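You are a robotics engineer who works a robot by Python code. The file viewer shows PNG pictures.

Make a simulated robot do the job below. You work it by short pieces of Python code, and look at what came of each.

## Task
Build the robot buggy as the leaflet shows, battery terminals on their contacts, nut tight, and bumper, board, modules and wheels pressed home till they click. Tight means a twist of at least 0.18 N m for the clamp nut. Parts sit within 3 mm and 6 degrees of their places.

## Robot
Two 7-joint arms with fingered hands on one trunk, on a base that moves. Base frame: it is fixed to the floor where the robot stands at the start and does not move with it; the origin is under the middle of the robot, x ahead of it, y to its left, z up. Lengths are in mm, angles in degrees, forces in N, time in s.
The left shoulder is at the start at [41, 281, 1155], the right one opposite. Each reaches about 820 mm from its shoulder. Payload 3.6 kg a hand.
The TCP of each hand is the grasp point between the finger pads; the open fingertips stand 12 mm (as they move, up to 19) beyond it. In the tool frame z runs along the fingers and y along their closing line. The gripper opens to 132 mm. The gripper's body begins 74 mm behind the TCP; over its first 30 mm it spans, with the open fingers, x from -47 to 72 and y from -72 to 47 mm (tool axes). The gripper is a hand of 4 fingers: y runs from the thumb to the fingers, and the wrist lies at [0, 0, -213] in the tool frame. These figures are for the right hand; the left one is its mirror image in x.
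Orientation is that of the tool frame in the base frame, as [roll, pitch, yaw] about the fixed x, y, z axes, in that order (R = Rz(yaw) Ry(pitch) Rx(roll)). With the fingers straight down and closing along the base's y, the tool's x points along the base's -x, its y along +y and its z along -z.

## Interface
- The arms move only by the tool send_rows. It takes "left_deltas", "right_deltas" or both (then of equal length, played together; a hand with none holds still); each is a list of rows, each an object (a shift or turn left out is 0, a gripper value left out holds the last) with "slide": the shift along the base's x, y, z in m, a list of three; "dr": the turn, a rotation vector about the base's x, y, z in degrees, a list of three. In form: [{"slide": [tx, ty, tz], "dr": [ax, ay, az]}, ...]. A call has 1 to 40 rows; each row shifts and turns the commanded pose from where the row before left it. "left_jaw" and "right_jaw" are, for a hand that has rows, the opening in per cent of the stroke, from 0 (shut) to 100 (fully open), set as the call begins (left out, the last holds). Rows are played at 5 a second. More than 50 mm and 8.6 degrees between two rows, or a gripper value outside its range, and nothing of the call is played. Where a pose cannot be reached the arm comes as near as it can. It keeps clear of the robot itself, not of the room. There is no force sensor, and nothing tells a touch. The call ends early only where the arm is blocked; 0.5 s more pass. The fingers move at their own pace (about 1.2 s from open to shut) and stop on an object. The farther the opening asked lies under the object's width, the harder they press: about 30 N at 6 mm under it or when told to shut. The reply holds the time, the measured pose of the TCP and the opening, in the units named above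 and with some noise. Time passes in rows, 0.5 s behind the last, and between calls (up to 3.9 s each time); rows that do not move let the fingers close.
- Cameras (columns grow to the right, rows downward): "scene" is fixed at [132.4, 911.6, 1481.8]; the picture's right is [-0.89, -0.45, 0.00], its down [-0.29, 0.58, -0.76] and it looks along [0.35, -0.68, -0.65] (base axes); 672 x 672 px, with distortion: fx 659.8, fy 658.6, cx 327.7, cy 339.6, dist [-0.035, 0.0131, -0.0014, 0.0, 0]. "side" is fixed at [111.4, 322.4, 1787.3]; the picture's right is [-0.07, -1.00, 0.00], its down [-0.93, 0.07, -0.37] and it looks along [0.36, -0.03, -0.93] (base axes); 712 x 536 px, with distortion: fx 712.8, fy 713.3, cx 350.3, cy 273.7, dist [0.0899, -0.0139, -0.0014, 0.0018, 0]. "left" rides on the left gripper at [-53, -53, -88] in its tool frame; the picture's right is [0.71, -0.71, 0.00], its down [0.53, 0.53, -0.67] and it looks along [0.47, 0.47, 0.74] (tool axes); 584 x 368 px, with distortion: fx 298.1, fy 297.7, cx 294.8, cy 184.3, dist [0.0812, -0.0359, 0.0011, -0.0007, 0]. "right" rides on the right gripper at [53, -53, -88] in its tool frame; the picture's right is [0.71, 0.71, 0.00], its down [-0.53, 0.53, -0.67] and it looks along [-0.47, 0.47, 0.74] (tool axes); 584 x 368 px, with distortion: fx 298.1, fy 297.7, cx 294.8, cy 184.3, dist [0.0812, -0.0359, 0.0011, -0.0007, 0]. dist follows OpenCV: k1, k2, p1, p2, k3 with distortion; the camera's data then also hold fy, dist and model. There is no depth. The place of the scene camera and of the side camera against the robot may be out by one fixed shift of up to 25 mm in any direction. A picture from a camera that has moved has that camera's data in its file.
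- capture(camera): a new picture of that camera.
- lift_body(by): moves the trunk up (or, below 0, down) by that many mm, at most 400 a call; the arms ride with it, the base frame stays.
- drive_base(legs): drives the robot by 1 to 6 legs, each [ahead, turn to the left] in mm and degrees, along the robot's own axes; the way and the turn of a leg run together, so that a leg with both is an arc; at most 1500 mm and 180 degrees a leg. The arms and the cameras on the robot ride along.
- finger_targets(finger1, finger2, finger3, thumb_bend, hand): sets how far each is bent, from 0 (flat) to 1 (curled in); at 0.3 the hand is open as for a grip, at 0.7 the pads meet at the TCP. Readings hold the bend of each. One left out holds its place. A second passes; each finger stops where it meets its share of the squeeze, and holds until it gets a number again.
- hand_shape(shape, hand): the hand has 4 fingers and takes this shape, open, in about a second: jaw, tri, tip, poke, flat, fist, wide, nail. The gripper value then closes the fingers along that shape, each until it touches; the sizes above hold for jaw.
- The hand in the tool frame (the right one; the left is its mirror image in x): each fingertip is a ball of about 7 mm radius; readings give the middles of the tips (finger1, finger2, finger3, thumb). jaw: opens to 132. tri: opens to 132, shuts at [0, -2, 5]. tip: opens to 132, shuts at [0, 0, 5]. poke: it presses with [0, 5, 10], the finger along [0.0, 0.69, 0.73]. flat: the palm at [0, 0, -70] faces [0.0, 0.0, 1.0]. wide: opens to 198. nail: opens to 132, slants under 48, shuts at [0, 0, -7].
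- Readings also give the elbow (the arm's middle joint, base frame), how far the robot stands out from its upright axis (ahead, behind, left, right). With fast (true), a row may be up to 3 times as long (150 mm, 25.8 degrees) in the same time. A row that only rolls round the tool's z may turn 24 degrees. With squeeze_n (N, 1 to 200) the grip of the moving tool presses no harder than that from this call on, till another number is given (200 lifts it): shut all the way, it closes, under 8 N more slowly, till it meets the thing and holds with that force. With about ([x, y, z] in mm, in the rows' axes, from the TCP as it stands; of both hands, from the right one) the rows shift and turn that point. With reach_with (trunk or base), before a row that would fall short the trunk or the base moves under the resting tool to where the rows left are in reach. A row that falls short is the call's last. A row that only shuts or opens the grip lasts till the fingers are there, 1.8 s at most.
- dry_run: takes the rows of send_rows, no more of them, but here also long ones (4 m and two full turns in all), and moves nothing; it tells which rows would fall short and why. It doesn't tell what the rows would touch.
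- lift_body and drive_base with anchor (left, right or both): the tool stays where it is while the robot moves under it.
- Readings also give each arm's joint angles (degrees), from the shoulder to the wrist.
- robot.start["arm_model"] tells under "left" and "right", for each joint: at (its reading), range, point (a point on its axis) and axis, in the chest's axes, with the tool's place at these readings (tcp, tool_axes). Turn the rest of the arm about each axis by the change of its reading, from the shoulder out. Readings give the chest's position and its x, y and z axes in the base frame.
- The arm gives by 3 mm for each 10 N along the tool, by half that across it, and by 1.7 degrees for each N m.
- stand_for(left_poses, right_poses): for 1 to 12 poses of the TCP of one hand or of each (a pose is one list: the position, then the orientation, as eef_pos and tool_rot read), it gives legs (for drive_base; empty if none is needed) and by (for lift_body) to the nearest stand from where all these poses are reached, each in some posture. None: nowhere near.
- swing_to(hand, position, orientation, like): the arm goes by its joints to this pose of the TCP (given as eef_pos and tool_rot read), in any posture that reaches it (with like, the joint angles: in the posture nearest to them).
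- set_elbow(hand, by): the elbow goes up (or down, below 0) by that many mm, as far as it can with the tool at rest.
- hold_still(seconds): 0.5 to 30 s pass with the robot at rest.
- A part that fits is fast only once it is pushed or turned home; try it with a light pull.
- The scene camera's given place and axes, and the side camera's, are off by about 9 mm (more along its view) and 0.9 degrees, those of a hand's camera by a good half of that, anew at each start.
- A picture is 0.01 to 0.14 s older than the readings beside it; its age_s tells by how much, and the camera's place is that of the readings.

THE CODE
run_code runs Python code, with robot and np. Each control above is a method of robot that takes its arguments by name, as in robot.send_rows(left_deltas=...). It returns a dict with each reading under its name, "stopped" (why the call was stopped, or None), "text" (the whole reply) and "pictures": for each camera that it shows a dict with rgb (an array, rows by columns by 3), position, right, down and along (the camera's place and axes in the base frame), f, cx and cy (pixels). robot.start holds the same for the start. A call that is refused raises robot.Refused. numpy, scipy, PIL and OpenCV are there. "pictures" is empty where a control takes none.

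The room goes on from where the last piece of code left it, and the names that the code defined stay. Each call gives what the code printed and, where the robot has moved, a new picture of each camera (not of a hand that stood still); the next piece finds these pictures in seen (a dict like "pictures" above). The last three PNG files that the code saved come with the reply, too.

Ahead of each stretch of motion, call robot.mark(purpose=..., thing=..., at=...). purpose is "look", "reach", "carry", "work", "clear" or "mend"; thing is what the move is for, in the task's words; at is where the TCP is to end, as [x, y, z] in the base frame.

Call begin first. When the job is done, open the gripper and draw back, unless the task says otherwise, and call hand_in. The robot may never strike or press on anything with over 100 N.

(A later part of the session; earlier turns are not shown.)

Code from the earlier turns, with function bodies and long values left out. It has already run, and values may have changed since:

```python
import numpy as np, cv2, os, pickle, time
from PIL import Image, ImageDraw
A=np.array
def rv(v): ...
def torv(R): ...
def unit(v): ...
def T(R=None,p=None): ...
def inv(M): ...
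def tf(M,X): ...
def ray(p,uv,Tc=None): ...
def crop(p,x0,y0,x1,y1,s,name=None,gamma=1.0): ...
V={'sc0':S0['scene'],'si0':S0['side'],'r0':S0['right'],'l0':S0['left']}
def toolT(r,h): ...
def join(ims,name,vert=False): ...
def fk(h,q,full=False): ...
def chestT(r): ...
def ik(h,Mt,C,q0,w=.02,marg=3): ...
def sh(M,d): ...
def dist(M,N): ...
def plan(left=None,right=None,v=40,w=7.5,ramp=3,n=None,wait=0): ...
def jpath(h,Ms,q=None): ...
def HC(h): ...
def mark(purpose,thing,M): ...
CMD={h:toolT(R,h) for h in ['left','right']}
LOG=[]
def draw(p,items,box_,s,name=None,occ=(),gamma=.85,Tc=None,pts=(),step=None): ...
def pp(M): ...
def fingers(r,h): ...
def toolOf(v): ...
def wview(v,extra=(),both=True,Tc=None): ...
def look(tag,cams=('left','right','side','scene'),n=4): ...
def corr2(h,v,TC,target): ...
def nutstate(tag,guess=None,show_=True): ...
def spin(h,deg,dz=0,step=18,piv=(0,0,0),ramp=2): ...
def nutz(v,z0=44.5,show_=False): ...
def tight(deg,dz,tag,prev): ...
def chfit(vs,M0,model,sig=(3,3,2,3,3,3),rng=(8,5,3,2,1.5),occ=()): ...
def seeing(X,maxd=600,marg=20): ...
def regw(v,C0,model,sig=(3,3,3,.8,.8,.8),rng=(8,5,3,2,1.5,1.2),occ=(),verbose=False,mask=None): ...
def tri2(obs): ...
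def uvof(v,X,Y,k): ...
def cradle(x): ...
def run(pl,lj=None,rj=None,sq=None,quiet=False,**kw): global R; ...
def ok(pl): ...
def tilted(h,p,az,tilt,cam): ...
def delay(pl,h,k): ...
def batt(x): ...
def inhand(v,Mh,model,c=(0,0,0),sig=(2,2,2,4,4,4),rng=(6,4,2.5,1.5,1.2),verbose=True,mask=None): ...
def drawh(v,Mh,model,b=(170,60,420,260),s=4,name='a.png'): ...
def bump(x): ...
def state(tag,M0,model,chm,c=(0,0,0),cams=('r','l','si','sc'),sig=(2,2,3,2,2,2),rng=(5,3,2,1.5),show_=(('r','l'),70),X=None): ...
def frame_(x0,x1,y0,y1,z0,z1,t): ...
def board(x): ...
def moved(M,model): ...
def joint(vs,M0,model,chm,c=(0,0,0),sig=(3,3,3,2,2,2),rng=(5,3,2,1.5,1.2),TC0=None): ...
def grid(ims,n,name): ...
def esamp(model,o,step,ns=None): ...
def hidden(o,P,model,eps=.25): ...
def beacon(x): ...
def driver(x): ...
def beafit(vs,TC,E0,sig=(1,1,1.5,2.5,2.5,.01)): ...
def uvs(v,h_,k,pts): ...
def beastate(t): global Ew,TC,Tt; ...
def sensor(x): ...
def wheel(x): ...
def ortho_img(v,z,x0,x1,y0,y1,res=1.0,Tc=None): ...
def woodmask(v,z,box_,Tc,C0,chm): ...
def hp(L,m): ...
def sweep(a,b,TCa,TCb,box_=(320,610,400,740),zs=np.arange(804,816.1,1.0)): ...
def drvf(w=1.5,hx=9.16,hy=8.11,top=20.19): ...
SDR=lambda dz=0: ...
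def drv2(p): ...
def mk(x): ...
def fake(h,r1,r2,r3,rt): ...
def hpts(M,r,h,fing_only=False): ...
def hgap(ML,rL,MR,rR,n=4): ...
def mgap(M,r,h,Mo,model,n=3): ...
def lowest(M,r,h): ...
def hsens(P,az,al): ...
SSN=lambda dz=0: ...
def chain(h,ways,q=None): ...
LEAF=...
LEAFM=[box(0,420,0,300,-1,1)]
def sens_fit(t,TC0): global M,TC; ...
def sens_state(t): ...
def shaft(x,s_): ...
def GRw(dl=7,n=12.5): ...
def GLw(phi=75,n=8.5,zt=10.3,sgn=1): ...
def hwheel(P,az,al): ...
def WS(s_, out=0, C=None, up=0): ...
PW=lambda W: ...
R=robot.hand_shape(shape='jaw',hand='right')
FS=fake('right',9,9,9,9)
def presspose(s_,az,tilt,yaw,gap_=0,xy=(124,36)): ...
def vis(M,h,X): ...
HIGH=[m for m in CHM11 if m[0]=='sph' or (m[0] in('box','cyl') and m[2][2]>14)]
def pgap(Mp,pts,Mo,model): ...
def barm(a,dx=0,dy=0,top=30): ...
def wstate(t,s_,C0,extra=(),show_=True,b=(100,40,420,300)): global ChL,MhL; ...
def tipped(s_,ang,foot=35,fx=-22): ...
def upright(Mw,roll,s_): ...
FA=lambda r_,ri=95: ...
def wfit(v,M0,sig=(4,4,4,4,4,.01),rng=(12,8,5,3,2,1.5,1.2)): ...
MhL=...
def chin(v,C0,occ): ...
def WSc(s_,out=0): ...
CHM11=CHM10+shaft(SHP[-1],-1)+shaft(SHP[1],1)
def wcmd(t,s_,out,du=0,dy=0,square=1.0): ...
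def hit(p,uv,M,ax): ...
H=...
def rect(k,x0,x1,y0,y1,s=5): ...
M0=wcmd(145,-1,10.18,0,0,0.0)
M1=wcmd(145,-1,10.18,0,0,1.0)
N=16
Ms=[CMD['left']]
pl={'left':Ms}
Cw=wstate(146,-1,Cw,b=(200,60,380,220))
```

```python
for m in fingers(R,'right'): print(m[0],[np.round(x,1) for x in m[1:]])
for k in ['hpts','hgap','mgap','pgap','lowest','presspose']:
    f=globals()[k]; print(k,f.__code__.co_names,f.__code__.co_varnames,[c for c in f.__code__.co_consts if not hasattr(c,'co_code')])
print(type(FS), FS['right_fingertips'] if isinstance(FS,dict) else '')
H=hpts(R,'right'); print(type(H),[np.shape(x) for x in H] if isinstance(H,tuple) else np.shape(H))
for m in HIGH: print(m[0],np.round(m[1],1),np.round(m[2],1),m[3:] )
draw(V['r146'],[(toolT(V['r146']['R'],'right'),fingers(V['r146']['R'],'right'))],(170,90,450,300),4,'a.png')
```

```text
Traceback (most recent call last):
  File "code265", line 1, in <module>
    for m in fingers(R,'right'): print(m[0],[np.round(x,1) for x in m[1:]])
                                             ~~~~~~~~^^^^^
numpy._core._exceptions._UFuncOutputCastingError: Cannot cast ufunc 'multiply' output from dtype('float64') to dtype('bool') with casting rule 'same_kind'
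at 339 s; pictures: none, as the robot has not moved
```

```python
for m in fingers(R,'right'): print(m[0],[np.round(A(x,float),1) for x in m[1:]])
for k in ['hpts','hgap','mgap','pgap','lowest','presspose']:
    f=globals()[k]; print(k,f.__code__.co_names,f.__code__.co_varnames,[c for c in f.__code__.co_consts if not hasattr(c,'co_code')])
print(type(FS), FS['right_fingertips'] if isinstance(FS,dict) else '')
H=hpts(R,'right'); print(type(H),[np.shape(x) for x in H] if isinstance(H,tuple) else np.shape(H))
for m in HIGH: print(m[0],np.round(m[1],1),np.round(m[2],1),m[3:] )
crop(V['r146'],170,90,450,300,4,'a.png')
```

```text
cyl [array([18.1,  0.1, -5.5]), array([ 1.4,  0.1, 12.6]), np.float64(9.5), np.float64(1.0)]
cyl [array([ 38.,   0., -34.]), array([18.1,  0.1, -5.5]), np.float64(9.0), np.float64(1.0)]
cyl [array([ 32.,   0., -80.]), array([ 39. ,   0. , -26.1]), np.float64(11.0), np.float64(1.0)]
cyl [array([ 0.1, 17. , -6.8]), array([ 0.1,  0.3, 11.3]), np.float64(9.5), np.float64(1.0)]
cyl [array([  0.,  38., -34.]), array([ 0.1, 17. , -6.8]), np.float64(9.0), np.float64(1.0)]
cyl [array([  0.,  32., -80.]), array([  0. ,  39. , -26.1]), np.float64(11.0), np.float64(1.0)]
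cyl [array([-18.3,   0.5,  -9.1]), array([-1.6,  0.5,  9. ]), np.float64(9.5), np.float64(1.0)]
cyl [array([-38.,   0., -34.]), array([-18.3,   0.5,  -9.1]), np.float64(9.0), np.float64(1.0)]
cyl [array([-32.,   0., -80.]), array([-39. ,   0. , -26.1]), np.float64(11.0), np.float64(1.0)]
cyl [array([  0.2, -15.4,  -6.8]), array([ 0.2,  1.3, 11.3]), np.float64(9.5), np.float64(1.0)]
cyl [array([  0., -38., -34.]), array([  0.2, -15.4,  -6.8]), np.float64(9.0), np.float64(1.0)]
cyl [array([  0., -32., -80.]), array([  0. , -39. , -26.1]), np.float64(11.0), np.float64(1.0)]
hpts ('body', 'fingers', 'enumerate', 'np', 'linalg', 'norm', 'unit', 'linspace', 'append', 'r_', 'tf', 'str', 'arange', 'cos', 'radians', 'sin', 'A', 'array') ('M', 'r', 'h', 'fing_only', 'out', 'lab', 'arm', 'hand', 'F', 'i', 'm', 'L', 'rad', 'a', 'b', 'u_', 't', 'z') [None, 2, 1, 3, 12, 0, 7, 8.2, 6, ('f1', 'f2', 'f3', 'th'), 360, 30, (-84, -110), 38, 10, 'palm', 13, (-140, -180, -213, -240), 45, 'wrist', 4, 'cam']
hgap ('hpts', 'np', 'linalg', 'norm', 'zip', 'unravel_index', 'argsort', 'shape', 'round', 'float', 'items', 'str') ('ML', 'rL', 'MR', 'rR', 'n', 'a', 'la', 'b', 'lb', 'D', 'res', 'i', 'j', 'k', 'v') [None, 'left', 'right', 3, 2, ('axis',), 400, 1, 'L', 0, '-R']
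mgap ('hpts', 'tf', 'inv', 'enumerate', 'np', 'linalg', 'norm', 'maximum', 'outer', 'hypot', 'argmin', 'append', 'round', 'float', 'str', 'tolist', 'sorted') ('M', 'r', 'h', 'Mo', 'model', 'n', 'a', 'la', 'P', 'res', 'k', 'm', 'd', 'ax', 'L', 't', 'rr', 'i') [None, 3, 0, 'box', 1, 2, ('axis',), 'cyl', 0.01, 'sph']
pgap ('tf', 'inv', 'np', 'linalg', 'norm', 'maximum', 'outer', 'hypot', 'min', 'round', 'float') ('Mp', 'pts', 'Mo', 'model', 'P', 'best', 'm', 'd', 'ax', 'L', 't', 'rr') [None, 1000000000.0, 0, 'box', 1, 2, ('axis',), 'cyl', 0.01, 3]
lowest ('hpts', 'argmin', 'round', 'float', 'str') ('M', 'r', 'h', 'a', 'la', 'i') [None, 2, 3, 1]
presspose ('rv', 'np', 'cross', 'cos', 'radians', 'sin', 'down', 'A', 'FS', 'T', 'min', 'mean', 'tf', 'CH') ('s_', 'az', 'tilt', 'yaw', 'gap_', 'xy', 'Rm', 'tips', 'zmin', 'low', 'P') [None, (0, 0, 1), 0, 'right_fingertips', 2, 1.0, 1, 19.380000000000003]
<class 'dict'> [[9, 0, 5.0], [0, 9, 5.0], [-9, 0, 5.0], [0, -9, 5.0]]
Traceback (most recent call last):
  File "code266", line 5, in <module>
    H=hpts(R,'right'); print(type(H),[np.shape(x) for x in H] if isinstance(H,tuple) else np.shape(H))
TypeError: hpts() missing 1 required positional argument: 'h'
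at 339 s; pictures: none, as the robot has not moved
```

```python
def backpose(C,s_,a,b,roll,gap_=0,P=None,rad=8.5):
    """shut jaw whose groove (roll 0: camera groove) faces -s_*Y; a: outward lean, b: forward lean (sines); P: point backed (chassis frame)"""
    P=A([-14.4,s_*58.15,11.]) if P is None else A(P,float)
    up=A([b,s_*a,np.sqrt(1-a*a-b*b)]); z=-up
    g=A([0,-s_,0.]); g=unit(g-(g@z)*z)          # groove direction
    g=rv(z*roll)@g
    w=np.cross(z,g)
    x=(g+w)/np.sqrt(2); y=np.cross(z,x)          # g=(x-y)/sqrt2
    Rm=np.stack([x,y,z],1)
    g0=unit(A([0,-s_,0.])-(A([0,-s_,0.])@z)*z)
    # contact point of the bundle in the tool: groove between two tips
    cp=A([0,0,5.5])+Rm.T@(g0*5.5*.707)+Rm.T@A([0,-s_*rad,0])
    return C@T(Rm,P+A([0,s_*gap_,0])-Rm@cp)
C=chestT(R); q0=A(R['right_joint angles'])
ML=toolT(R,'left')
print(torv((inv(Cw)@CMD['right'])[:3,:3]), (inv(Cw)@CMD['right'])[:3,:3].round(2))
for a in (.2,.3,.4):
  for b in (.5,.6,.7):
    for roll in (0,90,180,-90):
        M=backpose(Cw,1,a,b,roll); q,e=ik('right',M,C,q0)
        if e<3:
            r2=dict(R); 
            print(a,b,roll,'e',round(e,1),q.round(0),'turn',round(dist(M,CMD['right'])[1]),'| buggy',mgap(M,R,'right',Cw,HIGH,2),'| left',hgap(ML,R,M,R,1),'| leaf',mgap(M,R,'right',LEAF,LEAFM,1),lowest(M,R,'right'))
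```

```text
[  66.28 -118.59  -12.09] [[-0.32 -0.67 -0.67]
 [-0.79  0.58 -0.2 ]
 [ 0.53  0.47 -0.71]]
at 339 s; pictures: none, as the robot has not moved
```

```python
Sh=tf(C,fk('right',q0,True)[1][1]); print('shoulder',Sh)
for a in (0.1,.2,.3,.4):
  for b in (.5,.6,.7,.8):
    M=backpose(Cw,1,a,b,0); w=tf(M,[0,0,-213])
    q,e=ik('right',M,C,q0)
    print(a,b,'wrist',w.round(0),'d',np.linalg.norm(w-Sh).round(0),'e',round(e,1),q.round(0))
print('now',np.linalg.norm(tf(CMD['right'],[0,0,-213])-Sh))
```

```text
shoulder [ 111.51  141.63 1159.97]
0.1 0.5 wrist [ 588.  504. 1021.] d 614.0 e 7.9 [ 84.  -9. -75.  11. 116. -68. -20.]
0.1 0.6 wrist [ 590.  483. 1006.] d 607.0 e 2.6 [ 81.  -7. -69.  11. 118. -66. -25.]
0.1 0.7 wrist [592. 461. 988.] d 602.0 e 0.1 [ 76.  -3. -62.  20. 115. -64. -27.]
0.1 0.8 wrist [593. 439. 962.] d 600.0 e 0.1 [ 71.  -0. -58.  24. 119. -61. -33.]
0.2 0.5 wrist [ 609.  508. 1015.] d 634.0 e 22.5 [ 84.  -8. -79.  11. 124. -70. -22.]
0.2 0.6 wrist [ 611.  486. 1001.] d 627.0 e 17.5 [ 82.  -6. -76.  11. 127. -69. -28.]
0.2 0.7 wrist [613. 464. 981.] d 622.0 e 14.1 [ 79.  -5. -74.  11. 133. -68. -34.]
0.2 0.8 wrist [614. 443. 955.] d 621.0 e 13.0 [ 75.  -4. -66.  11. 133. -68. -42.]
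0.3 0.5 wrist [ 630.  511. 1007.] d 654.0 e 37.3 [ 84.  -7. -81.  11. 129. -73. -24.]
0.3 0.6 wrist [632. 489. 992.] d 648.0 e 32.8 [ 81.  -6. -75.  11. 129. -72. -29.]
0.3 0.7 wrist [634. 468. 971.] d 644.0 e 29.9 [ 79.  -5. -74.  11. 135. -71. -36.]
0.3 0.8 wrist [635. 446. 944.] d 643.0 e 29.5 [ 75.  -3. -73.  11. 143. -71. -44.]
0.4 0.5 wrist [651. 514. 996.] d 675.0 e 52.7 [ 83.  -6. -83.  11. 134. -76. -26.]
0.4 0.6 wrist [653. 492. 980.] d 670.0 e 48.6 [ 80.  -5. -73.  11. 129. -75. -31.]
0.4 0.7 wrist [654. 471. 958.] d 666.0 e 46.3 [ 78.  -4. -71.  11. 135. -75. -38.]
0.4 0.8 wrist [655. 449. 926.] d 667.0 e 47.0 [ 74.  -3. -66.  11. 139. -74. -47.]
now 536.5317694432675
at 339 s; pictures: none, as the robot has not moved
```

```python
print({k:robot.start[k] for k in ('stands out','robot x, y, heading','chest position','left_eef_pos','right_eef_pos','left_elbow') if k in robot.start})
seen_=set()
for L in LOG:
    r=L['r']; k=tuple(np.round(r['robot x, y, heading']))
    if k not in seen_: seen_.add(k); print(r['clock'],r['robot x, y, heading'],r['stands out'])
print(np.min([L['r']['stands out'] for L in LOG],0))
look(147,('side','scene'))
a=crop(V['si147'],0,340,400,536,2.5,None,.8); b=crop(V['sc147'],380,240,672,520,2.2,None,.8)
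join([a,b],'a.png')
p0=robot.start['pictures']; join([Image.fromarray(p0['side']['rgb']),Image.fromarray(p0['scene']['rgb'])],'b.png')
```

```text
{'stands out': [430.0, 250.0, 645.0, 350.0], 'robot x, y, heading': [-1.1, -1.8, 0.3], 'chest position': [7.6, 0.1, 1148.2], 'left_eef_pos': [311.1, 377.9, 1096.1], 'right_eef_pos': [349.0, 57.7, 1076.6], 'left_elbow': [135.9, 574.8, 1194.8]}
18.8 [27.8, 408.7, 8.3] [438.0, 259.0, 645.0, 654.0]
[438. 253. 339. 344.]
at 339 s; pictures: a.png, b.png
```

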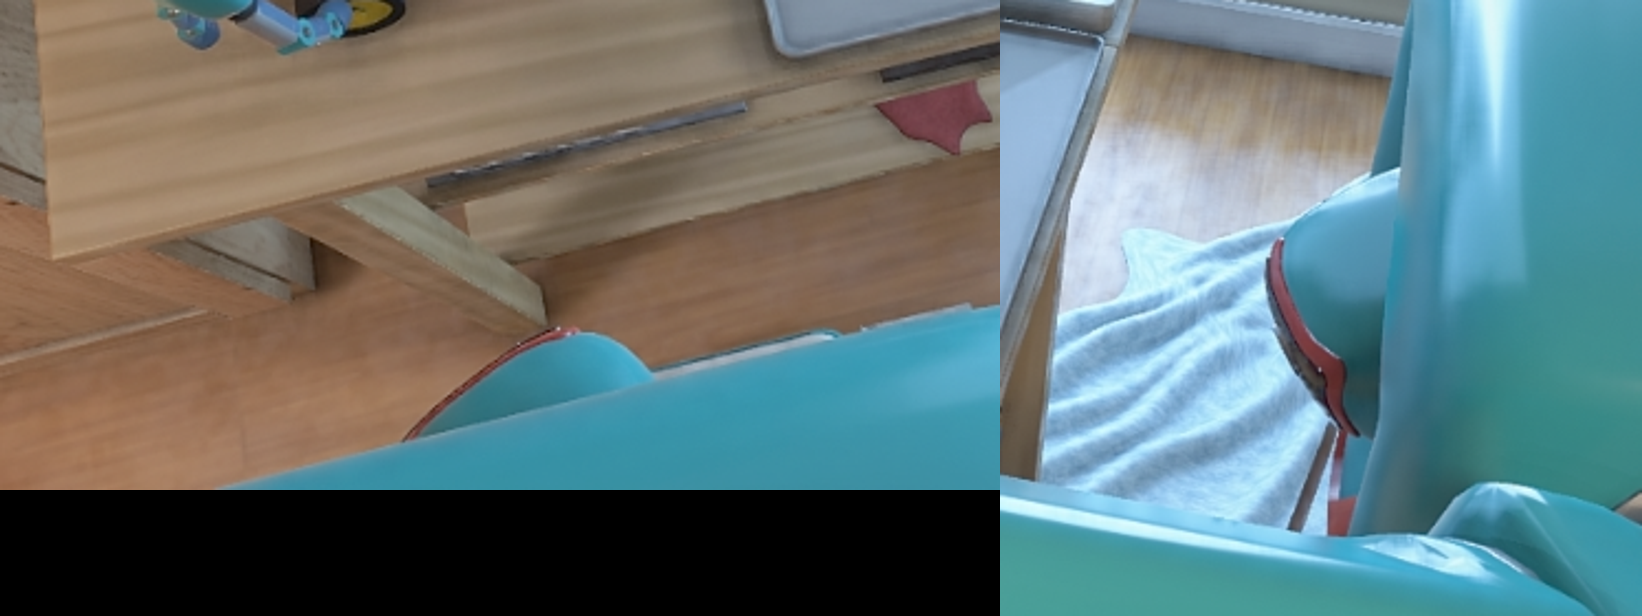

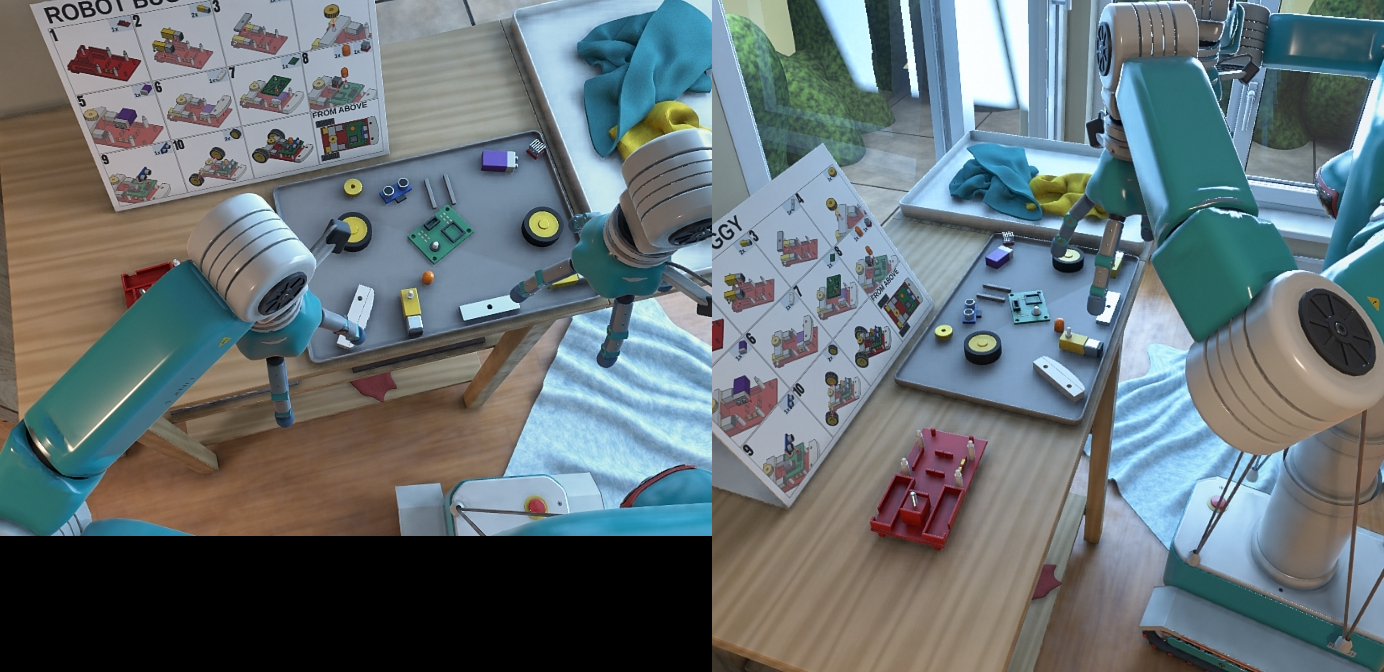

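```python
ps=dict(p0['side']); ps.update({k:V['si147'][k] for k in V['si147'] if k not in('rgb',)}); ps['rgb']=p0['side']['rgb']
pc=dict(V['sc147']); pc['rgb']=p0['scene']['rgb']
def onh(p,uv,z):
    o,d=ray(p,uv); d=d[0]; return o+d*(z-o[2])/d[2]
a=crop(ps,380,440,640,536,4,None,.8); b=crop(pc,340,440,672,672,3,None,.8)
join([a,b],'a.png')
print('leg foot',onh(ps,(218,469),0),onh(ps,(216,456),0),onh(ps,(200,472),0),'right leg',onh(ps,(465,405),0),onh(pc,(380,542),0))
for z in (100,150,200,250): print(z,'shelf',onh(ps,(200,443),z).round(0),onh(ps,(470,384),z).round(0),onh(pc,(345,600),z).round(0),'track',onh(ps,(396,487),z).round(0),onh(pc,(430,627),z).round(0),onh(ps,(441,484),z).round(0),onh(pc,(443,587),z).round(0))
```

```text
leg foot [323.83 633.45   0.  ] [354.44 638.11   0.  ] [320.63 676.28   0.  ] right leg [428.5   21.87   0.  ] [438.31  19.83   0.  ]
100 shelf [373. 656. 100.] [459.  20. 100.] [429. 250. 100.] track [241. 218. 100.] [240. 225. 100.] [240. 117. 100.] [246. 125. 100.]
150 shelf [365. 646. 150.] [449.  29. 150.] [419. 275. 150.] track [238. 221. 150.] [236. 251. 150.] [237. 123. 150.] [242. 154. 150.]
200 shelf [358. 636. 200.] [439.  38. 200.] [408. 299. 200.] track [234. 224. 200.] [233. 276. 200.] [233. 129. 200.] [238. 183. 200.]
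250 shelf [350. 626. 250.] [428.  47. 250.] [397. 323. 250.] track [230. 227. 250.] [229. 301. 250.] [229. 135. 250.] [234. 212. 250.]
at 339 s; pictures: none, as the robot has not moved
```

```python
Mk=MhL.copy()
import io,contextlib
prev=MhL.copy(); WH={}
for t in (146,145,143,142,141):
    with contextlib.redirect_stdout(io.StringIO()): out=wfit('l%d'%t,prev)
    M=out if isinstance(out,np.ndarray) else out[0]
    WH[t]=M; prev=M
    r=V['l%d'%t]['R']
    print(t,'centre',M[:3,3].round(2),'axis',np.degrees(M[:3,2]).round(2),r['left_fingertips'][1],r['left_fingertips'][3])
print(np.abs(MhL-Mk).max())
```

```text
146 centre [-2.95 -8.55 25.99] axis [ 0.38 57.28  1.23] [-0.3, 14.0, 5.0] [1.0, -11.9, 4.9]
145 centre [-1.31 -8.76 25.78] axis [ 0.02 57.25  2.3 ] [0.2, 14.8, 4.7] [0.2, -12.0, 4.1]
143 centre [-0.67 -8.89 25.7 ] axis [-0.01 57.2   3.23] [0.2, 14.8, 4.7] [0.1, -11.5, 3.7]
142 centre [-0.66 -8.88 25.71] axis [-0.02 57.21  3.21] [0.2, 14.8, 4.7] [0.1, -11.5, 3.7]
141 centre [-0.67 -8.89 25.92] axis [-0.04 57.24  2.5 ] [0.2, 14.8, 4.7] [0.1, -11.5, 3.7]
0.0
at 339 s; pictures: none, as the robot has not moved
```

```python
for m in CHM11[:22]: print(m[0],np.round(m[1],1),np.round(m[2],1),m[3:] )
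print('HIGH')
for m in HIGH[:12]: print(m[0],np.round(m[1],1),np.round(m[2],1),m[3:] )
for L in LOG[-16:]:
    r=L['r']; print(r['clock'],r['left_shape'],r['left_opening'],r['left_bend'],r['left_fingertips'][0],r['left_fingertips'][1],r['left_fingertips'][3])
p=V['l146']
draw(p,[(toolOf('l146')@ChL if False else Cw,CHM11)],(250,0,584,250),4,'a.png',gamma=.7)
crop(p,250,0,584,250,4,'b.png',.7)
```

```text
box [-30.5 -44.5  -3. ] [126.7  44.5   0. ] (True,)
box [-14.  -12.2   0. ] [14.  12.2 22. ] (True,)
box [-14.  -12.2  22. ] [-11.8  12.2  25.5] (True,)
box [ 11.8 -12.2  22. ] [14.  12.2 25.5] (True,)
cyl [ 0.  0. 22.] [ 0.  0. 40.] (2.7, True)
box [-29.4  18.6   0. ] [41.5 21.5 10.9] (True,)
box [-29.4  21.5   0. ] [-26.5  41.7  10.9] (True,)
box [38.6 21.5  0. ] [41.5 41.7 10.9] (True,)
box [-29.4  41.7   0. ] [-21.   44.5  10.9] (True,)
box [-7.  41.7  0. ] [41.5 44.5 10.9] (True,)
cyl [119.1  26.1   0. ] [119.1  26.1  10. ] (2.7, True)
cyl [50.3 34.   0. ] [50.3 34.  23.2] (4.0, True)
cyl [50.3 34.  23.2] [50.3 34.  30.6] (2.5, True)
cyl [96.3 34.   0. ] [96.3 34.  23.2] (4.0, True)
cyl [96.3 34.  23.2] [96.3 34.  30.6] (2.5, True)
box [-29.4 -21.5   0. ] [ 41.5 -18.6  10.9] (True,)
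box [-29.4 -41.7   0. ] [-26.5 -21.5  10.9] (True,)
box [ 38.6 -41.7   0. ] [ 41.5 -21.5  10.9] (True,)
box [-29.4 -44.5   0. ] [-21.  -41.7  10.9] (True,)
box [ -7.  -44.5   0. ] [ 41.5 -41.7  10.9] (True,)
cyl [119.1 -26.1   0. ] [119.1 -26.1  10. ] (2.7, True)
cyl [ 50.3 -34.    0. ] [ 50.3 -34.   23.2] (4.0, True)
HIGH
box [-14.  -12.2   0. ] [14.  12.2 22. ] (True,)
box [-14.  -12.2  22. ] [-11.8  12.2  25.5] (True,)
box [ 11.8 -12.2  22. ] [14.  12.2 25.5] (True,)
cyl [ 0.  0. 22.] [ 0.  0. 40.] (2.7, True)
cyl [50.3 34.   0. ] [50.3 34.  23.2] (4.0, True)
cyl [50.3 34.  23.2] [50.3 34.  30.6] (2.5, True)
cyl [96.3 34.   0. ] [96.3 34.  23.2] (4.0, True)
cyl [96.3 34.  23.2] [96.3 34.  30.6] (2.5, True)
cyl [ 50.3 -34.    0. ] [ 50.3 -34.   23.2] (4.0, True)
cyl [ 50.3 -34.   23.2] [ 50.3 -34.   30.6] (2.5, True)
cyl [ 96.3 -34.    0. ] [ 96.3 -34.   23.2] (4.0, True)
cyl [ 96.3 -34.   23.2] [ 96.3 -34.   30.6] (2.5, True)
313.0 fingers 88.9 [0.0, 0.53, 0.51, 0.55] [-98.2, -0.1, -11.8] [-0.1, 34.7, 5.7] [-0.3, -29.8, 4.2]
317.0 fingers 88.8 [0.0, 0.53, 0.51, 0.55] [-98.2, -0.1, -11.8] [-0.1, 34.7, 5.7] [0.2, -29.3, 4.5]
318.0 fingers 88.8 [0.0, 0.53, 0.51, 0.55] [-98.2, -0.1, -11.8] [-0.1, 34.7, 5.7] [0.2, -29.3, 4.5]
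318.9 fingers 88.8 [0.0, 0.53, 0.51, 0.55] [-98.2, -0.1, -11.8] [-0.1, 34.7, 5.7] [0.2, -29.3, 4.5]
320.0 fingers 88.8 [0.0, 0.53, 0.51, 0.55] [-98.2, -0.1, -11.8] [-0.1, 34.7, 5.7] [0.2, -29.3, 4.5]
321.4 fingers 88.8 [0.0, 0.53, 0.51, 0.55] [-98.2, -0.1, -11.8] [0.6, 33.8, 4.8] [0.2, -29.3, 4.5]
322.5 fingers 90.5 [0.0, 0.55, 0.51, 0.55] [-98.2, -0.1, -11.8] [0.1, 32.8, 4.5] [-0.1, -34.0, 6.3]
324.1 fingers 92.4 [0.0, 0.59, 0.51, 0.54] [-98.2, -0.1, -11.8] [-0.4, 26.1, 1.1] [-0.5, -38.2, 7.6]
326.4 fingers 97.9 [0.0, 0.46, 0.51, 0.41] [-99.6, 0.0, -11.9] [-0.3, 46.7, 4.7] [0.1, -52.2, 5.1]
329.5 tip 34.0 [0.05, 0.6, 0.09, 0.6] [-96.0, -0.1, -10.5] [-0.2, 22.7, 4.7] [0.1, -24.5, 5.6]
330.6 tip 34.0 [0.05, 0.6, 0.09, 0.6] [-96.0, -0.1, -10.5] [-0.2, 22.7, 4.7] [0.1, -24.5, 5.6]
331.8 tip 14.3 [0.1, 0.65, 0.12, 0.66] [-91.7, 0.2, -5.9] [0.2, 14.8, 4.7] [0.1, -11.5, 3.7]
333.3 tip 14.3 [0.27, 0.65, 0.27, 0.66] [-76.4, 0.4, 3.5] [0.2, 14.8, 4.7] [0.1, -11.5, 3.7]
333.8 tip 14.3 [0.27, 0.65, 0.28, 0.66] [-76.4, 0.4, 3.5] [0.2, 14.8, 4.7] [0.1, -11.5, 3.7]
335.4 tip 13.8 [0.28, 0.65, 0.28, 0.66] [-75.0, -0.4, 4.1] [0.2, 14.8, 4.7] [0.2, -12.0, 4.1]
338.8 tip 14.2 [0.28, 0.66, 0.28, 0.66] [-75.0, -0.4, 4.1] [-0.3, 14.0, 5.0] [1.0, -11.9, 4.9]
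at 339 s; pictures: a.png, b.png
```

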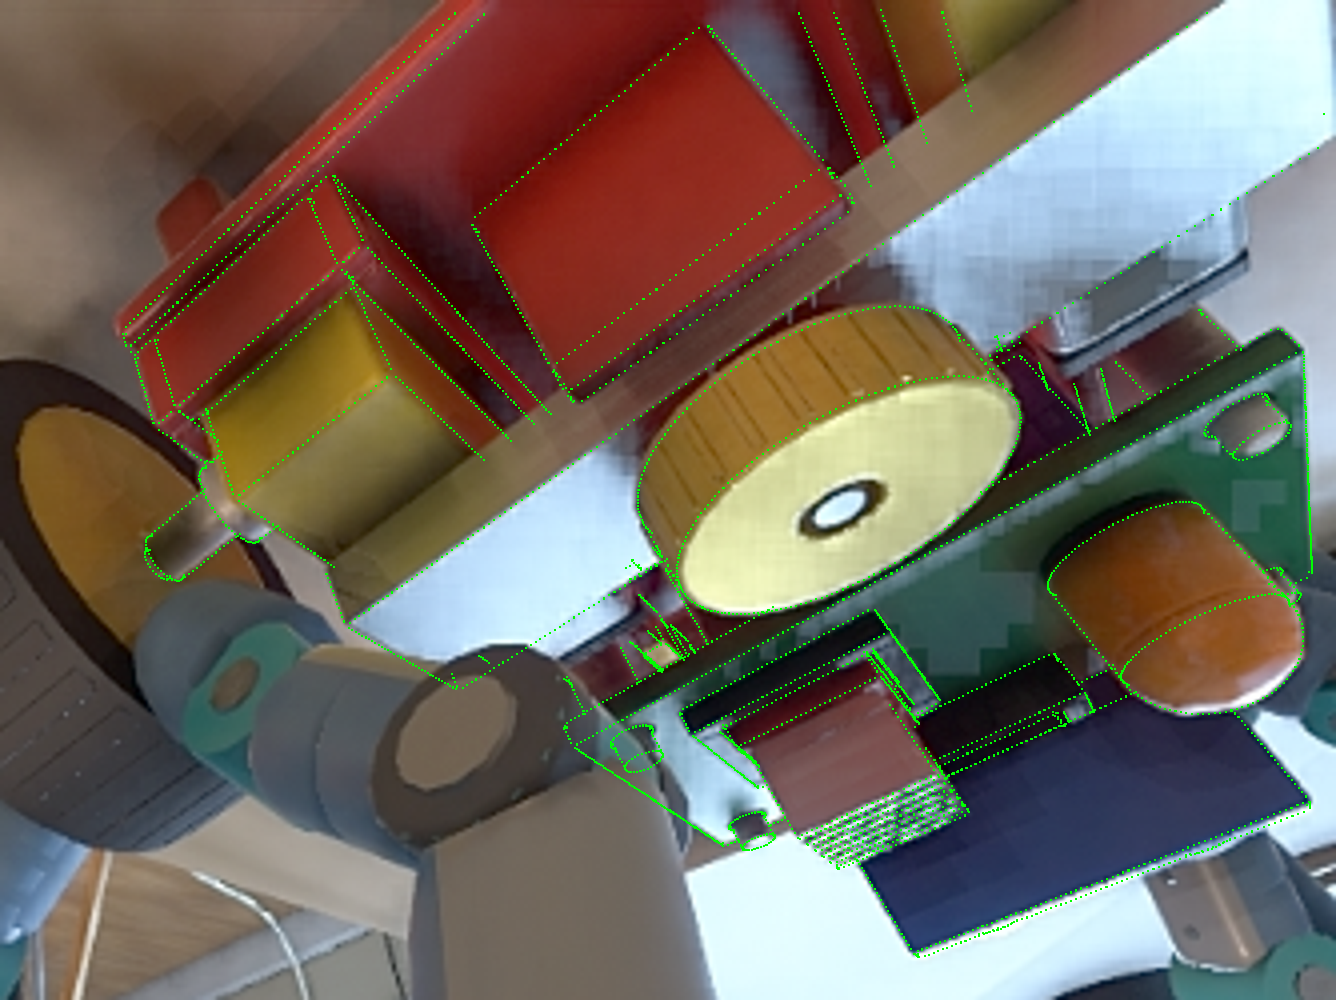

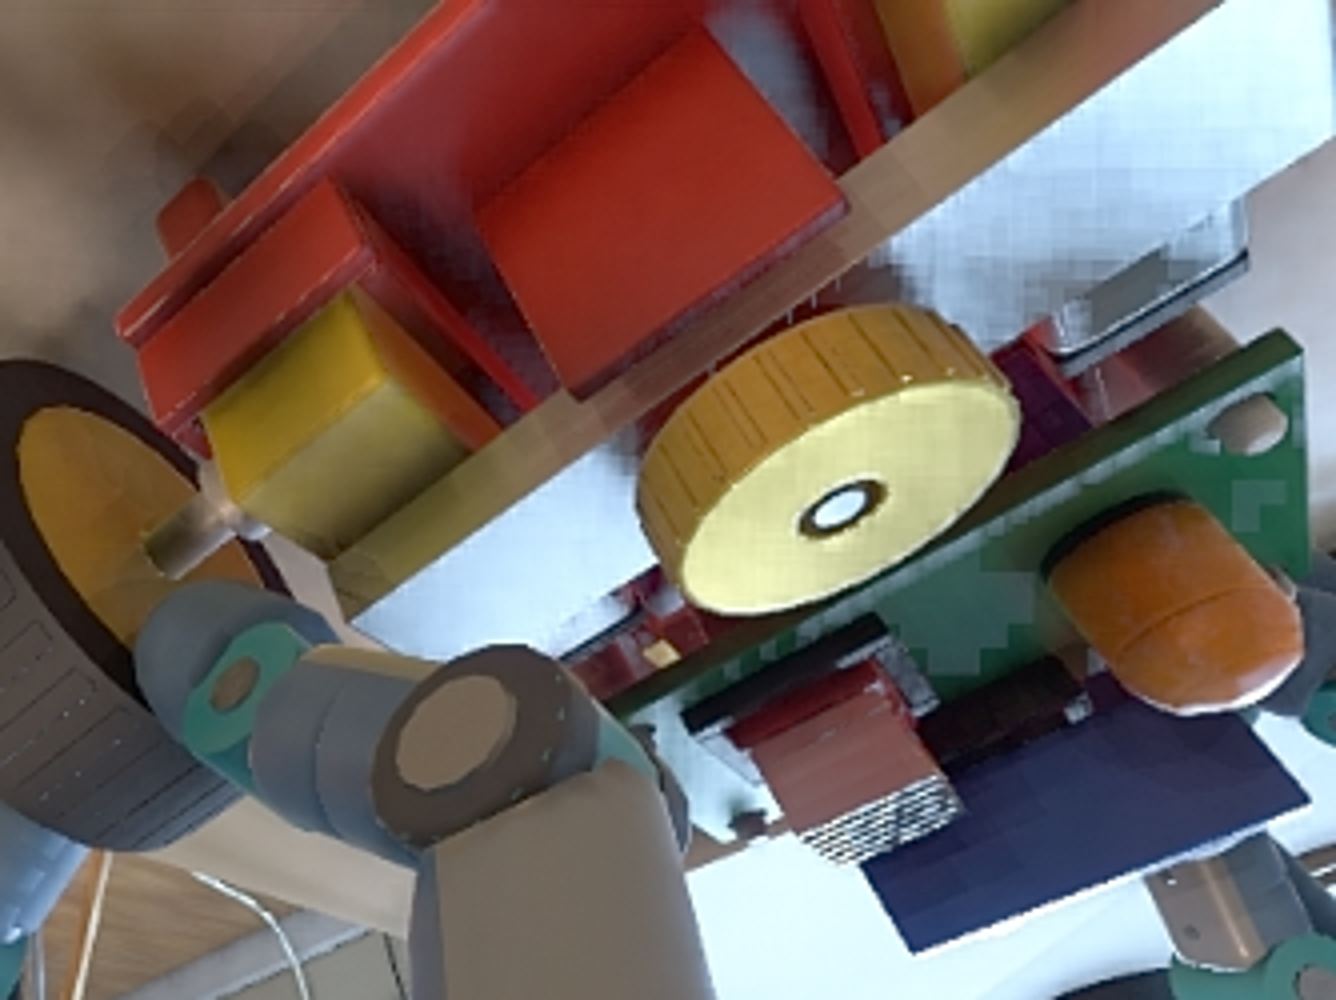

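```python
for h in ('left','right'):
    last=None
    for L in LOG:
        r=L['r']
        if r[h+'_shape'] in('tip','nail','tri','poke','wide'):
            k=(r[h+'_shape'],round(r[h+'_opening']/2),tuple(np.round(r[h+'_bend'],1)))
            if k!=last: print(h,r['clock'],r[h+'_shape'],r[h+'_opening'],r[h+'_bend'],r[h+'_fingertips'][0])
            last=k
print(R['text'])
```

```text
left 30.3 tip 43.9 [0.05, 0.57, 0.05, 0.57] [-95.3, -0.4, -9.0]
left 33.7 tip 14.4 [0.13, 0.65, 0.16, 0.67] [-88.0, 0.1, -2.5]
left 35.2 tip 14.4 [0.27, 0.65, 0.19, 0.67] [-75.6, -0.2, 3.4]
left 42.2 tip 15.0 [0.27, 0.66, 0.18, 0.67] [-75.6, -0.2, 3.4]
left 47.1 tip 30.4 [0.05, 0.61, 0.05, 0.61] [-95.8, 0.5, -9.2]
left 49.0 tip 30.4 [0.06, 0.61, 0.05, 0.61] [-95.4, 0.5, -8.0]
left 63.0 tip 43.8 [0.06, 0.57, 0.05, 0.57] [-95.4, 0.5, -8.0]
left 66.3 tip 14.7 [0.13, 0.66, 0.13, 0.66] [-89.3, -0.2, -3.2]
left 77.2 tip 29.7 [0.06, 0.61, 0.05, 0.61] [-95.8, -0.5, -9.8]
left 276.4 tip 17.6 [0.09, 0.65, 0.05, 0.65] [-92.1, -0.4, -6.6]
left 280.4 tip 0.8 [0.16, 0.71, 0.16, 0.7] [-86.3, -0.6, -1.5]
left 285.3 tip 0.8 [0.17, 0.71, 0.28, 0.7] [-85.1, 0.3, -0.6]
left 288.0 tip 1.3 [0.17, 0.71, 0.28, 0.7] [-85.1, 0.3, -0.6]
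left 289.2 tip 1.0 [0.17, 0.71, 0.28, 0.7] [-85.1, 0.3, -0.6]
left 294.5 tip 15.6 [0.05, 0.66, 0.06, 0.65] [-96.1, 0.1, -9.8]
left 329.5 tip 34.0 [0.05, 0.6, 0.09, 0.6] [-96.0, -0.1, -10.5]
left 331.8 tip 14.3 [0.1, 0.65, 0.12, 0.66] [-91.7, 0.2, -5.9]
left 333.3 tip 14.3 [0.27, 0.65, 0.27, 0.66] [-76.4, 0.4, 3.5]
left 338.8 tip 14.2 [0.28, 0.66, 0.28, 0.66] [-75.0, -0.4, 4.1]
right 18.8 tip 48.8 [0.07, 0.55, 0.09, 0.55] [93.1, 0.1, -6.9]
right 21.8 tip 29.4 [0.07, 0.61, 0.06, 0.61] [94.6, 0.4, -7.5]
right 23.1 tip 16.0 [0.15, 0.65, 0.15, 0.65] [87.3, -0.1, -2.1]
right 24.3 tip 16.0 [0.19, 0.65, 0.27, 0.65] [83.0, -0.2, 0.8]
right 35.2 tip 41.4 [0.07, 0.58, 0.07, 0.57] [95.0, 0.8, -8.8]
right 42.2 tip 41.6 [0.06, 0.58, 0.05, 0.57] [95.9, 0.4, -9.4]
right 49.0 tip 38.1 [0.06, 0.59, 0.06, 0.58] [93.9, -0.1, -8.0]
right 53.5 tip 41.1 [0.05, 0.57, 0.06, 0.58] [96.1, -0.3, -10.3]
right 54.8 tip 40.7 [0.05, 0.58, 0.06, 0.58] [96.0, -0.2, -8.6]
right 56.1 tip 19.8 [0.15, 0.66, 0.18, 0.64] [87.9, 0.4, -2.1]
right 63.0 tip 19.6 [0.27, 0.65, 0.27, 0.64] [75.5, -0.5, 4.0]
right 68.8 tip 40.5 [0.11, 0.58, 0.12, 0.58] [91.1, -0.1, -4.5]
right 79.1 tip 94.1 [0.08, 0.41, 0.06, 0.42] [92.8, -0.5, -7.1]
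right 81.5 tip 75.6 [0.14, 0.47, 0.12, 0.46] [88.2, 0.2, -2.8]
right 82.8 tip 82.6 [0.26, 0.47, 0.27, 0.46] [77.1, 0.2, 3.2]
right 89.0 tip 85.2 [0.26, 0.47, 0.27, 0.43] [76.1, 0.0, 4.8]
right 94.2 tip 99.5 [0.06, 0.4, 0.06, 0.4] [95.8, -0.8, -8.9]
right 173.5 tip 48.9 [0.06, 0.55, 0.09, 0.55] [94.7, 0.1, -7.7]
right 175.2 tip 34.9 [0.06, 0.6, 0.05, 0.59] [94.4, 0.5, -7.9]
right 176.5 tip 22.8 [0.13, 0.64, 0.12, 0.63] [88.9, -0.5, -2.5]
right 180.4 tip 22.8 [0.28, 0.65, 0.28, 0.63] [74.7, -0.2, 3.3]
right 183.6 tip 40.2 [0.07, 0.58, 0.06, 0.58] [95.0, -0.6, -8.0]
right 188.4 tip 40.2 [0.05, 0.58, 0.05, 0.58] [96.2, 0.0, -8.5]
right 191.2 tip 26.3 [0.17, 0.63, 0.16, 0.63] [85.8, -0.2, -0.8]
right 193.6 tip 26.3 [0.28, 0.63, 0.19, 0.63] [75.4, 0.8, 4.2]
right 205.6 tip 38.5 [0.08, 0.58, 0.06, 0.58] [92.5, -0.1, -7.6]
right 206.9 tip 17.8 [0.07, 0.68, 0.07, 0.64] [95.8, -0.1, -7.9]
right 207.7 tip 23.0 [0.06, 0.63, 0.07, 0.63] [96.5, 0.2, -9.4]
right 208.5 tip 3.6 [0.06, 0.66, 0.05, 0.69] [96.5, 0.2, -9.4]
right 210.6 tip 6.3 [0.28, 0.71, 0.26, 0.68] [75.7, 0.1, 3.8]
right 220.1 tip 18.9 [0.05, 0.64, 0.06, 0.64] [95.9, -0.2, -8.3]
right 221.6 tip 0.0 [0.14, 0.71, 0.12, 0.72] [89.5, 0.1, -4.3]
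right 222.9 tip 0.0 [0.27, 0.72, 0.28, 0.71] [76.6, -0.3, 4.0]
right 269.0 tip 30.8 [0.07, 0.61, 0.08, 0.59] [93.5, -0.2, -6.6]
right 271.1 tip 11.9 [0.22, 0.7, 0.23, 0.64] [80.1, -0.3, 1.0]
right 276.4 tip 11.9 [0.28, 0.7, 0.28, 0.64] [74.6, -0.1, 4.1]
right 280.4 tip 10.9 [0.28, 0.69, 0.28, 0.65] [74.6, -0.1, 4.1]
right 285.3 tip 31.0 [0.05, 0.61, 0.09, 0.61] [94.8, 0.0, -9.4]
clock: 338.8
left_eef_pos: [406.0, 595.1, 867.9]
left_tool_rot: [174.0, -18.1, -78.5]
left_opening: 14.2
left_shape: tip
left_bend: [0.28, 0.66, 0.28, 0.66]
left_fingertips: [[-75.0, -0.4, 4.1], [-0.3, 14.0, 5.0], [75.0, 0.4, 4.0], [1.0, -11.9, 4.9]]
left_joint angles: [107.9, 46.2, -124.5, 109.3, -56.3, 30.3, 55.8]
left_elbow: [295.9, 831.3, 1272.5]
right_eef_pos: [517.8, 464.4, 851.4]
right_tool_rot: [148.5, -34.9, 165.2]
right_opening: 0.0
right_shape: jaw
right_bend: [0.69, 0.7, 0.71, 0.7]
right_fingertips: [[6.1, 0.1, 7.5], [0.1, 5.0, 6.2], [-6.3, 0.5, 3.9], [0.2, -3.4, 6.2]]
right_joint angles: [64.7, 28.4, -63.7, 65.2, 113.4, -66.4, -22.5]
right_elbow: [400.2, 112.3, 1045.6]
left joints allow a turn about the tool's z of: [240.0, -160.0]
trunk travel left (down, up): [-426.0, 250.0]
robot x, y, heading: [27.8, 408.7, 8.2]
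stands out: [601.0, 260.0, 450.0, 421.0]
chest position: [34.3, 412.6, 1148.5]
chest axes: [[0.9893, 0.1433, -0.029], [-0.1434, 0.9897, 0.0], [0.0287, 0.0042, 0.9996]]
at 339 s; pictures: none, as the robot has not moved
```

```python
def barpose(C,P,b=0.2,a=0.0,az=0,zt=12.3):
    """shut jaw standing on point P (chassis frame); camera groove toward azimuth az from +X"""
    up=A([b,a,np.sqrt(1-a*a-b*b)]); z=-up
    g=A([np.cos(np.radians(az)),np.sin(np.radians(az)),0]); g=unit(g-(g@z)*z); w=np.cross(z,g)
    x=(g+w)/np.sqrt(2); y=np.cross(z,x); Rm=np.stack([x,y,z],1)
    tips=A([[5.5,0,6],[0,5.5,6],[-5.5,0,6],[0,-5.5,6]])@Rm.T
    c=tips.mean(0); low=tips[:,2].min()-6.2
    return C@T(Rm,A(P,float)-A([c[0],c[1],low]))
# chassis pose as the right camera sees it
out=regw('r146',Cw,CHM11,sig=(4,4,4,1.5,1.5,1.5),verbose=True)
print(type(out), pp(out) if isinstance(out,np.ndarray) else [pp(o) for o in out if np.shape(o)==(4,4)])
print(pp(Cw))
ML=toolT(R,'left'); q0=A(R['right_joint angles'])
for b in (.15,.25):
  for a in (0,.1):
    for az in (0,-90,90):
        M=barpose(Cw,[-1,35,29.8],b,a,az); q,e=ik('right',M,chestT(R),q0)
        print(b,a,az,'e',round(e,1),q.round(0),'turn',round(dist(M,CMD['right'])[1]),'| buggy',mgap(sh(M,[0,0,0]),R,'right',Cw,HIGH,3),'| left',hgap(ML,R,M,R,2))
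```

```text
fit [ 0.07 -0.62 -0.75 -0.04 -0.32  0.18] | n [(894, 1034)] med px [0.34]
<class 'numpy.ndarray'> [477.28 383.73 914.01 146.05 -45.51 106.32]
[470.75 584.17 828.8   -3.57   0.17 -82.01]
0.15 0 0 e 0.0 [ 90.  -4. -78.  33.  97. -76. -82.] turn 85 | buggy [(-3.7, 'f10', [3.0, 31.0, 34.0]), (4.1, 'f11', [13.0, 22.0, 46.0]), (4.3, 'f10', [3.0, 31.0, 34.0])] | left [('Lth-Rf2', 12.6), ('Lpa-Rpa', 21.6)]
0.15 0 -90 e 0.0 [ 90.  -4. -79.  34.  98. -76.   8.] turn 39 | buggy [(-2.4, 'f10', [-6.0, 31.0, 36.0]), (5.4, 'f11', [-12.0, 22.0, 50.0]), (5.6, 'f10', [-6.0, 31.0, 36.0])] | left [('Lpa-Rca', 0.0), ('Lf3-Rca', 1.6)]
0.15 0 90 e 3.3 [  88.   -3.  -73.   37.   90.  -78. -169.] turn 168 | buggy [(-3.8, 'f10', [3.0, 39.0, 34.0]), (4.2, 'f10', [3.0, 39.0, 34.0]), (5.2, 'f21', [13.0, 23.0, 47.0])] | left [('Lth-Rf3', 12.6), ('Lpa-Rpa', 21.6)]
0.15 0.1 0 e 4.6 [ 92. -14. -78.  11. 104. -82. -94.] turn 82 | buggy [(-2.9, 'f10', [3.0, 30.0, 35.0]), (5.1, 'f10', [3.0, 30.0, 35.0]), (5.5, 'f11', [13.0, 23.0, 48.0])] | left [('Lth-Rf2', 16.7), ('Lpa-Rf2', 29.1)]
0.15 0.1 -90 e 4.6 [ 92. -14. -79.  11. 105. -82.  -5.] turn 38 | buggy [(-1.6, 'f10', [-5.0, 31.0, 37.0]), (6.4, 'f10', [-5.0, 31.0, 37.0]), (6.8, 'f10', [-9.0, 26.0, 46.0])] | left [('Lpa-Rca', 5.6), ('Lf3-Rca', 12.8)]
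0.15 0.1 90 e 17.7 [  86.   -3.  -70.   37.   90.  -81. -169.] turn 166 | buggy [(-3.8, 'f10', [3.0, 39.0, 34.0]), (4.2, 'f10', [3.0, 39.0, 34.0]), (6.9, 'f21', [13.0, 24.0, 49.0])] | left [('Lth-Rf3', 16.4), ('Lpa-Rf3', 28.9)]
0.25 0 0 e 0.0 [ 87.   2. -76.  43.  96. -72. -79.] turn 83 | buggy [(-3.7, 'f10', [3.0, 31.0, 34.0]), (4.2, 'f11', [14.0, 22.0, 45.0]), (4.3, 'f10', [3.0, 31.0, 34.0])] | left [('Lth-Rf2', 14.2), ('Lpa-Rf2', 25.8)]
0.25 0 -90 e 0.0 [ 88.   2. -78.  43.  98. -71.  11.] turn 33 | buggy [(-2.0, 'th0', [1.0, 32.0, 36.0]), (5.5, 'th1', [13.0, 24.0, 47.0]), (6.0, 'th0', [1.0, 32.0, 36.0])] | left [('Lf3-Rca', 4.9), ('Lpa-Rca', 8.7)]
0.25 0 90 e 0.0 [  86.    1.  -75.   43.   95.  -72. -169.] turn 169 | buggy [(-3.8, 'f10', [3.0, 39.0, 34.0]), (4.2, 'f10', [3.0, 39.0, 34.0]), (5.2, 'f21', [14.0, 23.0, 46.0])] | left [('Lth-Rf3', 14.2), ('Lpa-Rf3', 25.8)]
0.25 0.1 0 e 0.1 [ 88.  -5. -74.  27. 101. -78. -88.] turn 80 | buggy [(-2.9, 'f10', [3.0, 30.0, 35.0]), (5.1, 'f10', [3.0, 30.0, 35.0]), (5.4, 'f11', [14.0, 23.0, 47.0])] | left [('Lth-Rf2', 18.5), ('Lpa-Rf2', 31.4)]
0.25 0.1 -90 e 0.0 [ 88.  -5. -76.  27. 103. -77.  -0.] turn 32 | buggy [(-1.4, 'th0', [1.0, 32.0, 37.0]), (6.6, 'th0', [1.0, 32.0, 37.0]), (6.8, 'f10', [-8.0, 26.0, 47.0])] | left [('Lpa-Rca', 13.9), ('Lf3-Rca', 16.4)]
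0.25 0.1 90 e 14.4 [  83.    1.  -68.   43.   90.  -77. -169.] turn 167 | buggy [(-3.8, 'f10', [3.0, 39.0, 34.0]), (4.2, 'f10', [3.0, 39.0, 34.0]), (7.0, 'f21', [14.0, 24.0, 48.0])] | left [('Lth-Rf3', 18.1), ('Lpa-Rf3', 31.1)]
at 339 s; pictures: none, as the robot has not moved
```

```python
Tr=regw('r146',Cw,CHM11,sig=(4,4,4,1.5,1.5,1.5))@inv(HC('right'))
DR=CMD['right'][:3,3]-Tr[:3,3]; print('cmd - seen',DR, 'reading - seen',A(R['right_eef_pos'])-Tr[:3,3])
MB=barpose(Cw,[-1,35.5,29.8],.25,.03,-10)
up=Cw[:3,2]
def mix(M,N,t,P): return T(rv(torv(N[:3,:3]@M[:3,:3].T)*t)@M[:3,:3],P)
w1=sh(CMD['right'],[0,0,8])
w2=mix(CMD['right'],MB,.3,tf(Cw,[112,52,58]))
w3=mix(CMD['right'],MB,.8,tf(Cw,[30,48,62]))
w4=sh(MB,up*7)
pl=plan(right=[w1,w2,w3,w4],v=22,w=7.5,ramp=4)
print(len(pl['right']))
ok(pl)
for M in pl['right'][1::2]: print(tf(inv(Cw),M[:3,3]).round(0),mgap(M,R,'right',Cw,HIGH,1),hgap(ML,R,M,R,1),mgap(M,R,'right',LEAF,LEAFM,1)[0][:2])
print(jpath('right',pl['right'])[::3].round(0))
```

```text
cmd - seen [-0.83 -0.6   0.49] reading - seen [ 0.88 -1.01 -0.42]
15
DRY: ['every row is in reach']
[124.  27.  29.] [(4.6, 'f10', [119.0, 18.0, 33.0])] [('Lf3-Rf1', 81.6)] (85.2, 'f32')
[121.  34.  41.] [(1.4, 'f10', [116.0, 24.0, 44.0])] [('Lf3-Rf1', 85.2)] (82.1, 'f32')
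[113.  50.  57.] [(14.0, 'f10', [110.0, 40.0, 58.0])] [('Lf3-Rf1', 94.6)] (73.4, 'f32')
[82. 51. 59.] [(8.5, 'f11', [86.0, 34.0, 68.0])] [('Lf3-Rf1', 78.6)] (75.9, 'f32')
[50. 49. 61.] [(10.7, 'f10', [53.0, 36.0, 62.0])] [('Lf3-Rf1', 64.0)] (81.8, 'f32')
[19. 44. 58.] [(13.8, 'f10', [20.0, 37.0, 50.0])] [('Lth-Rf2', 43.1)] (90.8, 'f32')
[ 3. 37. 51.] [(5.0, 'f10', [4.0, 31.0, 43.0])] [('Lth-Rf2', 24.3)] (97.9, 'f32')
[[ 64.  28. -64.  65. 114. -66. -23.   0.]
 [ 68.  27. -64.  62. 113. -70. -27.   0.]
 [ 76.  19. -66.  51. 109. -76. -44.   0.]
 [ 83.   9. -69.  43. 104. -77. -59.   0.]
 [ 87.   2. -73.  40.  98. -75. -69.   0.]]
at 339 s; pictures: scene, side
```

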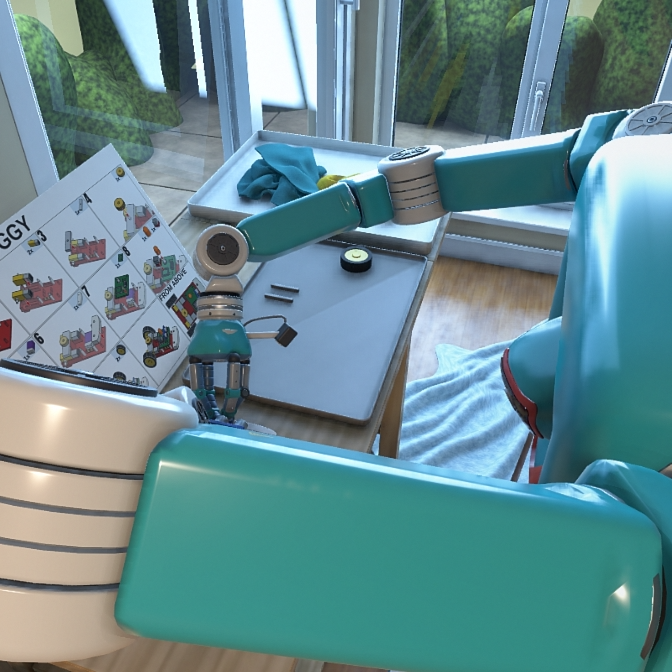

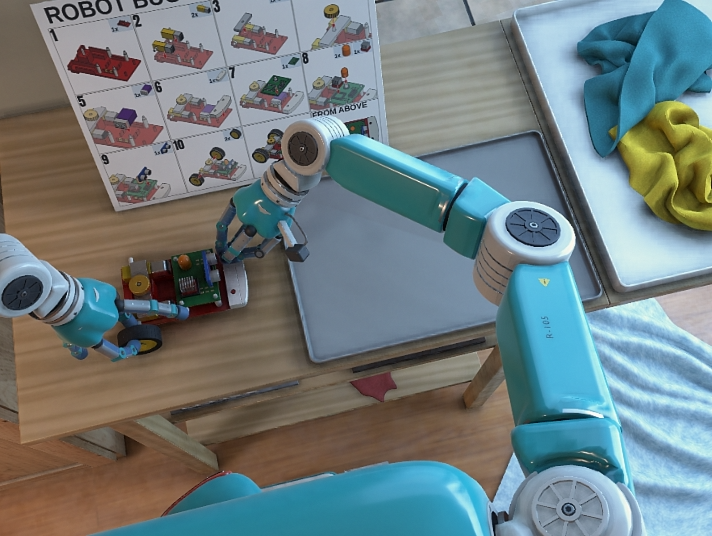

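```python
w1=sh(CMD['right'],Cw[:3,:3]@A([3,2,8]))
w2=mix(CMD['right'],MB,.25,tf(Cw,[122,56,52]))
w3=mix(CMD['right'],MB,.8,tf(Cw,[30,52,64]))
w4=sh(MB,up*7)
pl=plan(right=[w1,w2,w3,w4],v=22,w=7.5,ramp=4)
g=[mgap(M,R,'right',Cw,HIGH,1)[0][0] for M in pl['right']]; print(np.round(g,1))
if min(g[1:])>3:
    mark('reach','buggy: hold it down by the clamp bar end',MB)
    run(pl)
    look(148,('left','right'))
    Cw=wstate(148,-1,Cw,b=(200,0,584,220))
    Tc=regw('r148',Cw,CHM11,sig=(4,4,4,1.5,1.5,1.5),verbose=True); Tr=Tc@inv(HC('right'))
    print('right tool in chassis',pp(inv(Cw)@Tr),'wanted',pp(inv(Cw)@barpose(Cw,[-1,35.5,29.8],.25,.03,-10)))
    draw(V['r148'],[(Cw,CHM11)],(100,0,584,368),2.5,'b.png',Tc=Tc,occ=wview('r148',Tc=Tc)[2])
```

```text
[ 5.6  6.1  6.7  7.6 13.5 17.3 10.6  9.4 10.9 13.  20.2 15.   8.3  5.2  3.9]
right pos [510.6 591.3 876.8] err [1.41 2.38 0.29] [-0.26 -0.47 -0.04] open 0.0 jaw q [ 87.  -0. -74.  39.  96. -74. -71.]
   tips [[6.1, 0.1, 7.5], [0.1, 5.0, 6.2], [-6.3, 0.5, 3.9], [0.2, -3.4, 6.2]] bend [0.7, 0.7, 0.71, 0.7]
t 342.1 stopped None chest z 1150.6
fit [ 2.11 -0.57 -2.42  1.18 -0.42 -0.13] | n [(1945, 2548)] med px [0.31]
chassis vs CH [ 4.93  6.09  1.65 -2.39 -0.26 -2.34]
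wheel rel seat (u,Y,n) [ 1.38  0.26 10.2 ] axis [ 3.23 -0.46] | wheel bottom z 814.9785722598187 | tool in wheel [26.28 -1.81  8.54]
fit [ 1.52  1.11 -2.31  1.49  0.65 -0.01] | n [(776, 1015)] med px [0.27]
right tool in chassis [ -1.9   36.47  50.75 167.93   5.74 -56.17] wanted [  0.5   35.68  43.03 167.02   6.71 -56.29]
at 342 s; pictures: scene, right, side, a.png, b.png
```

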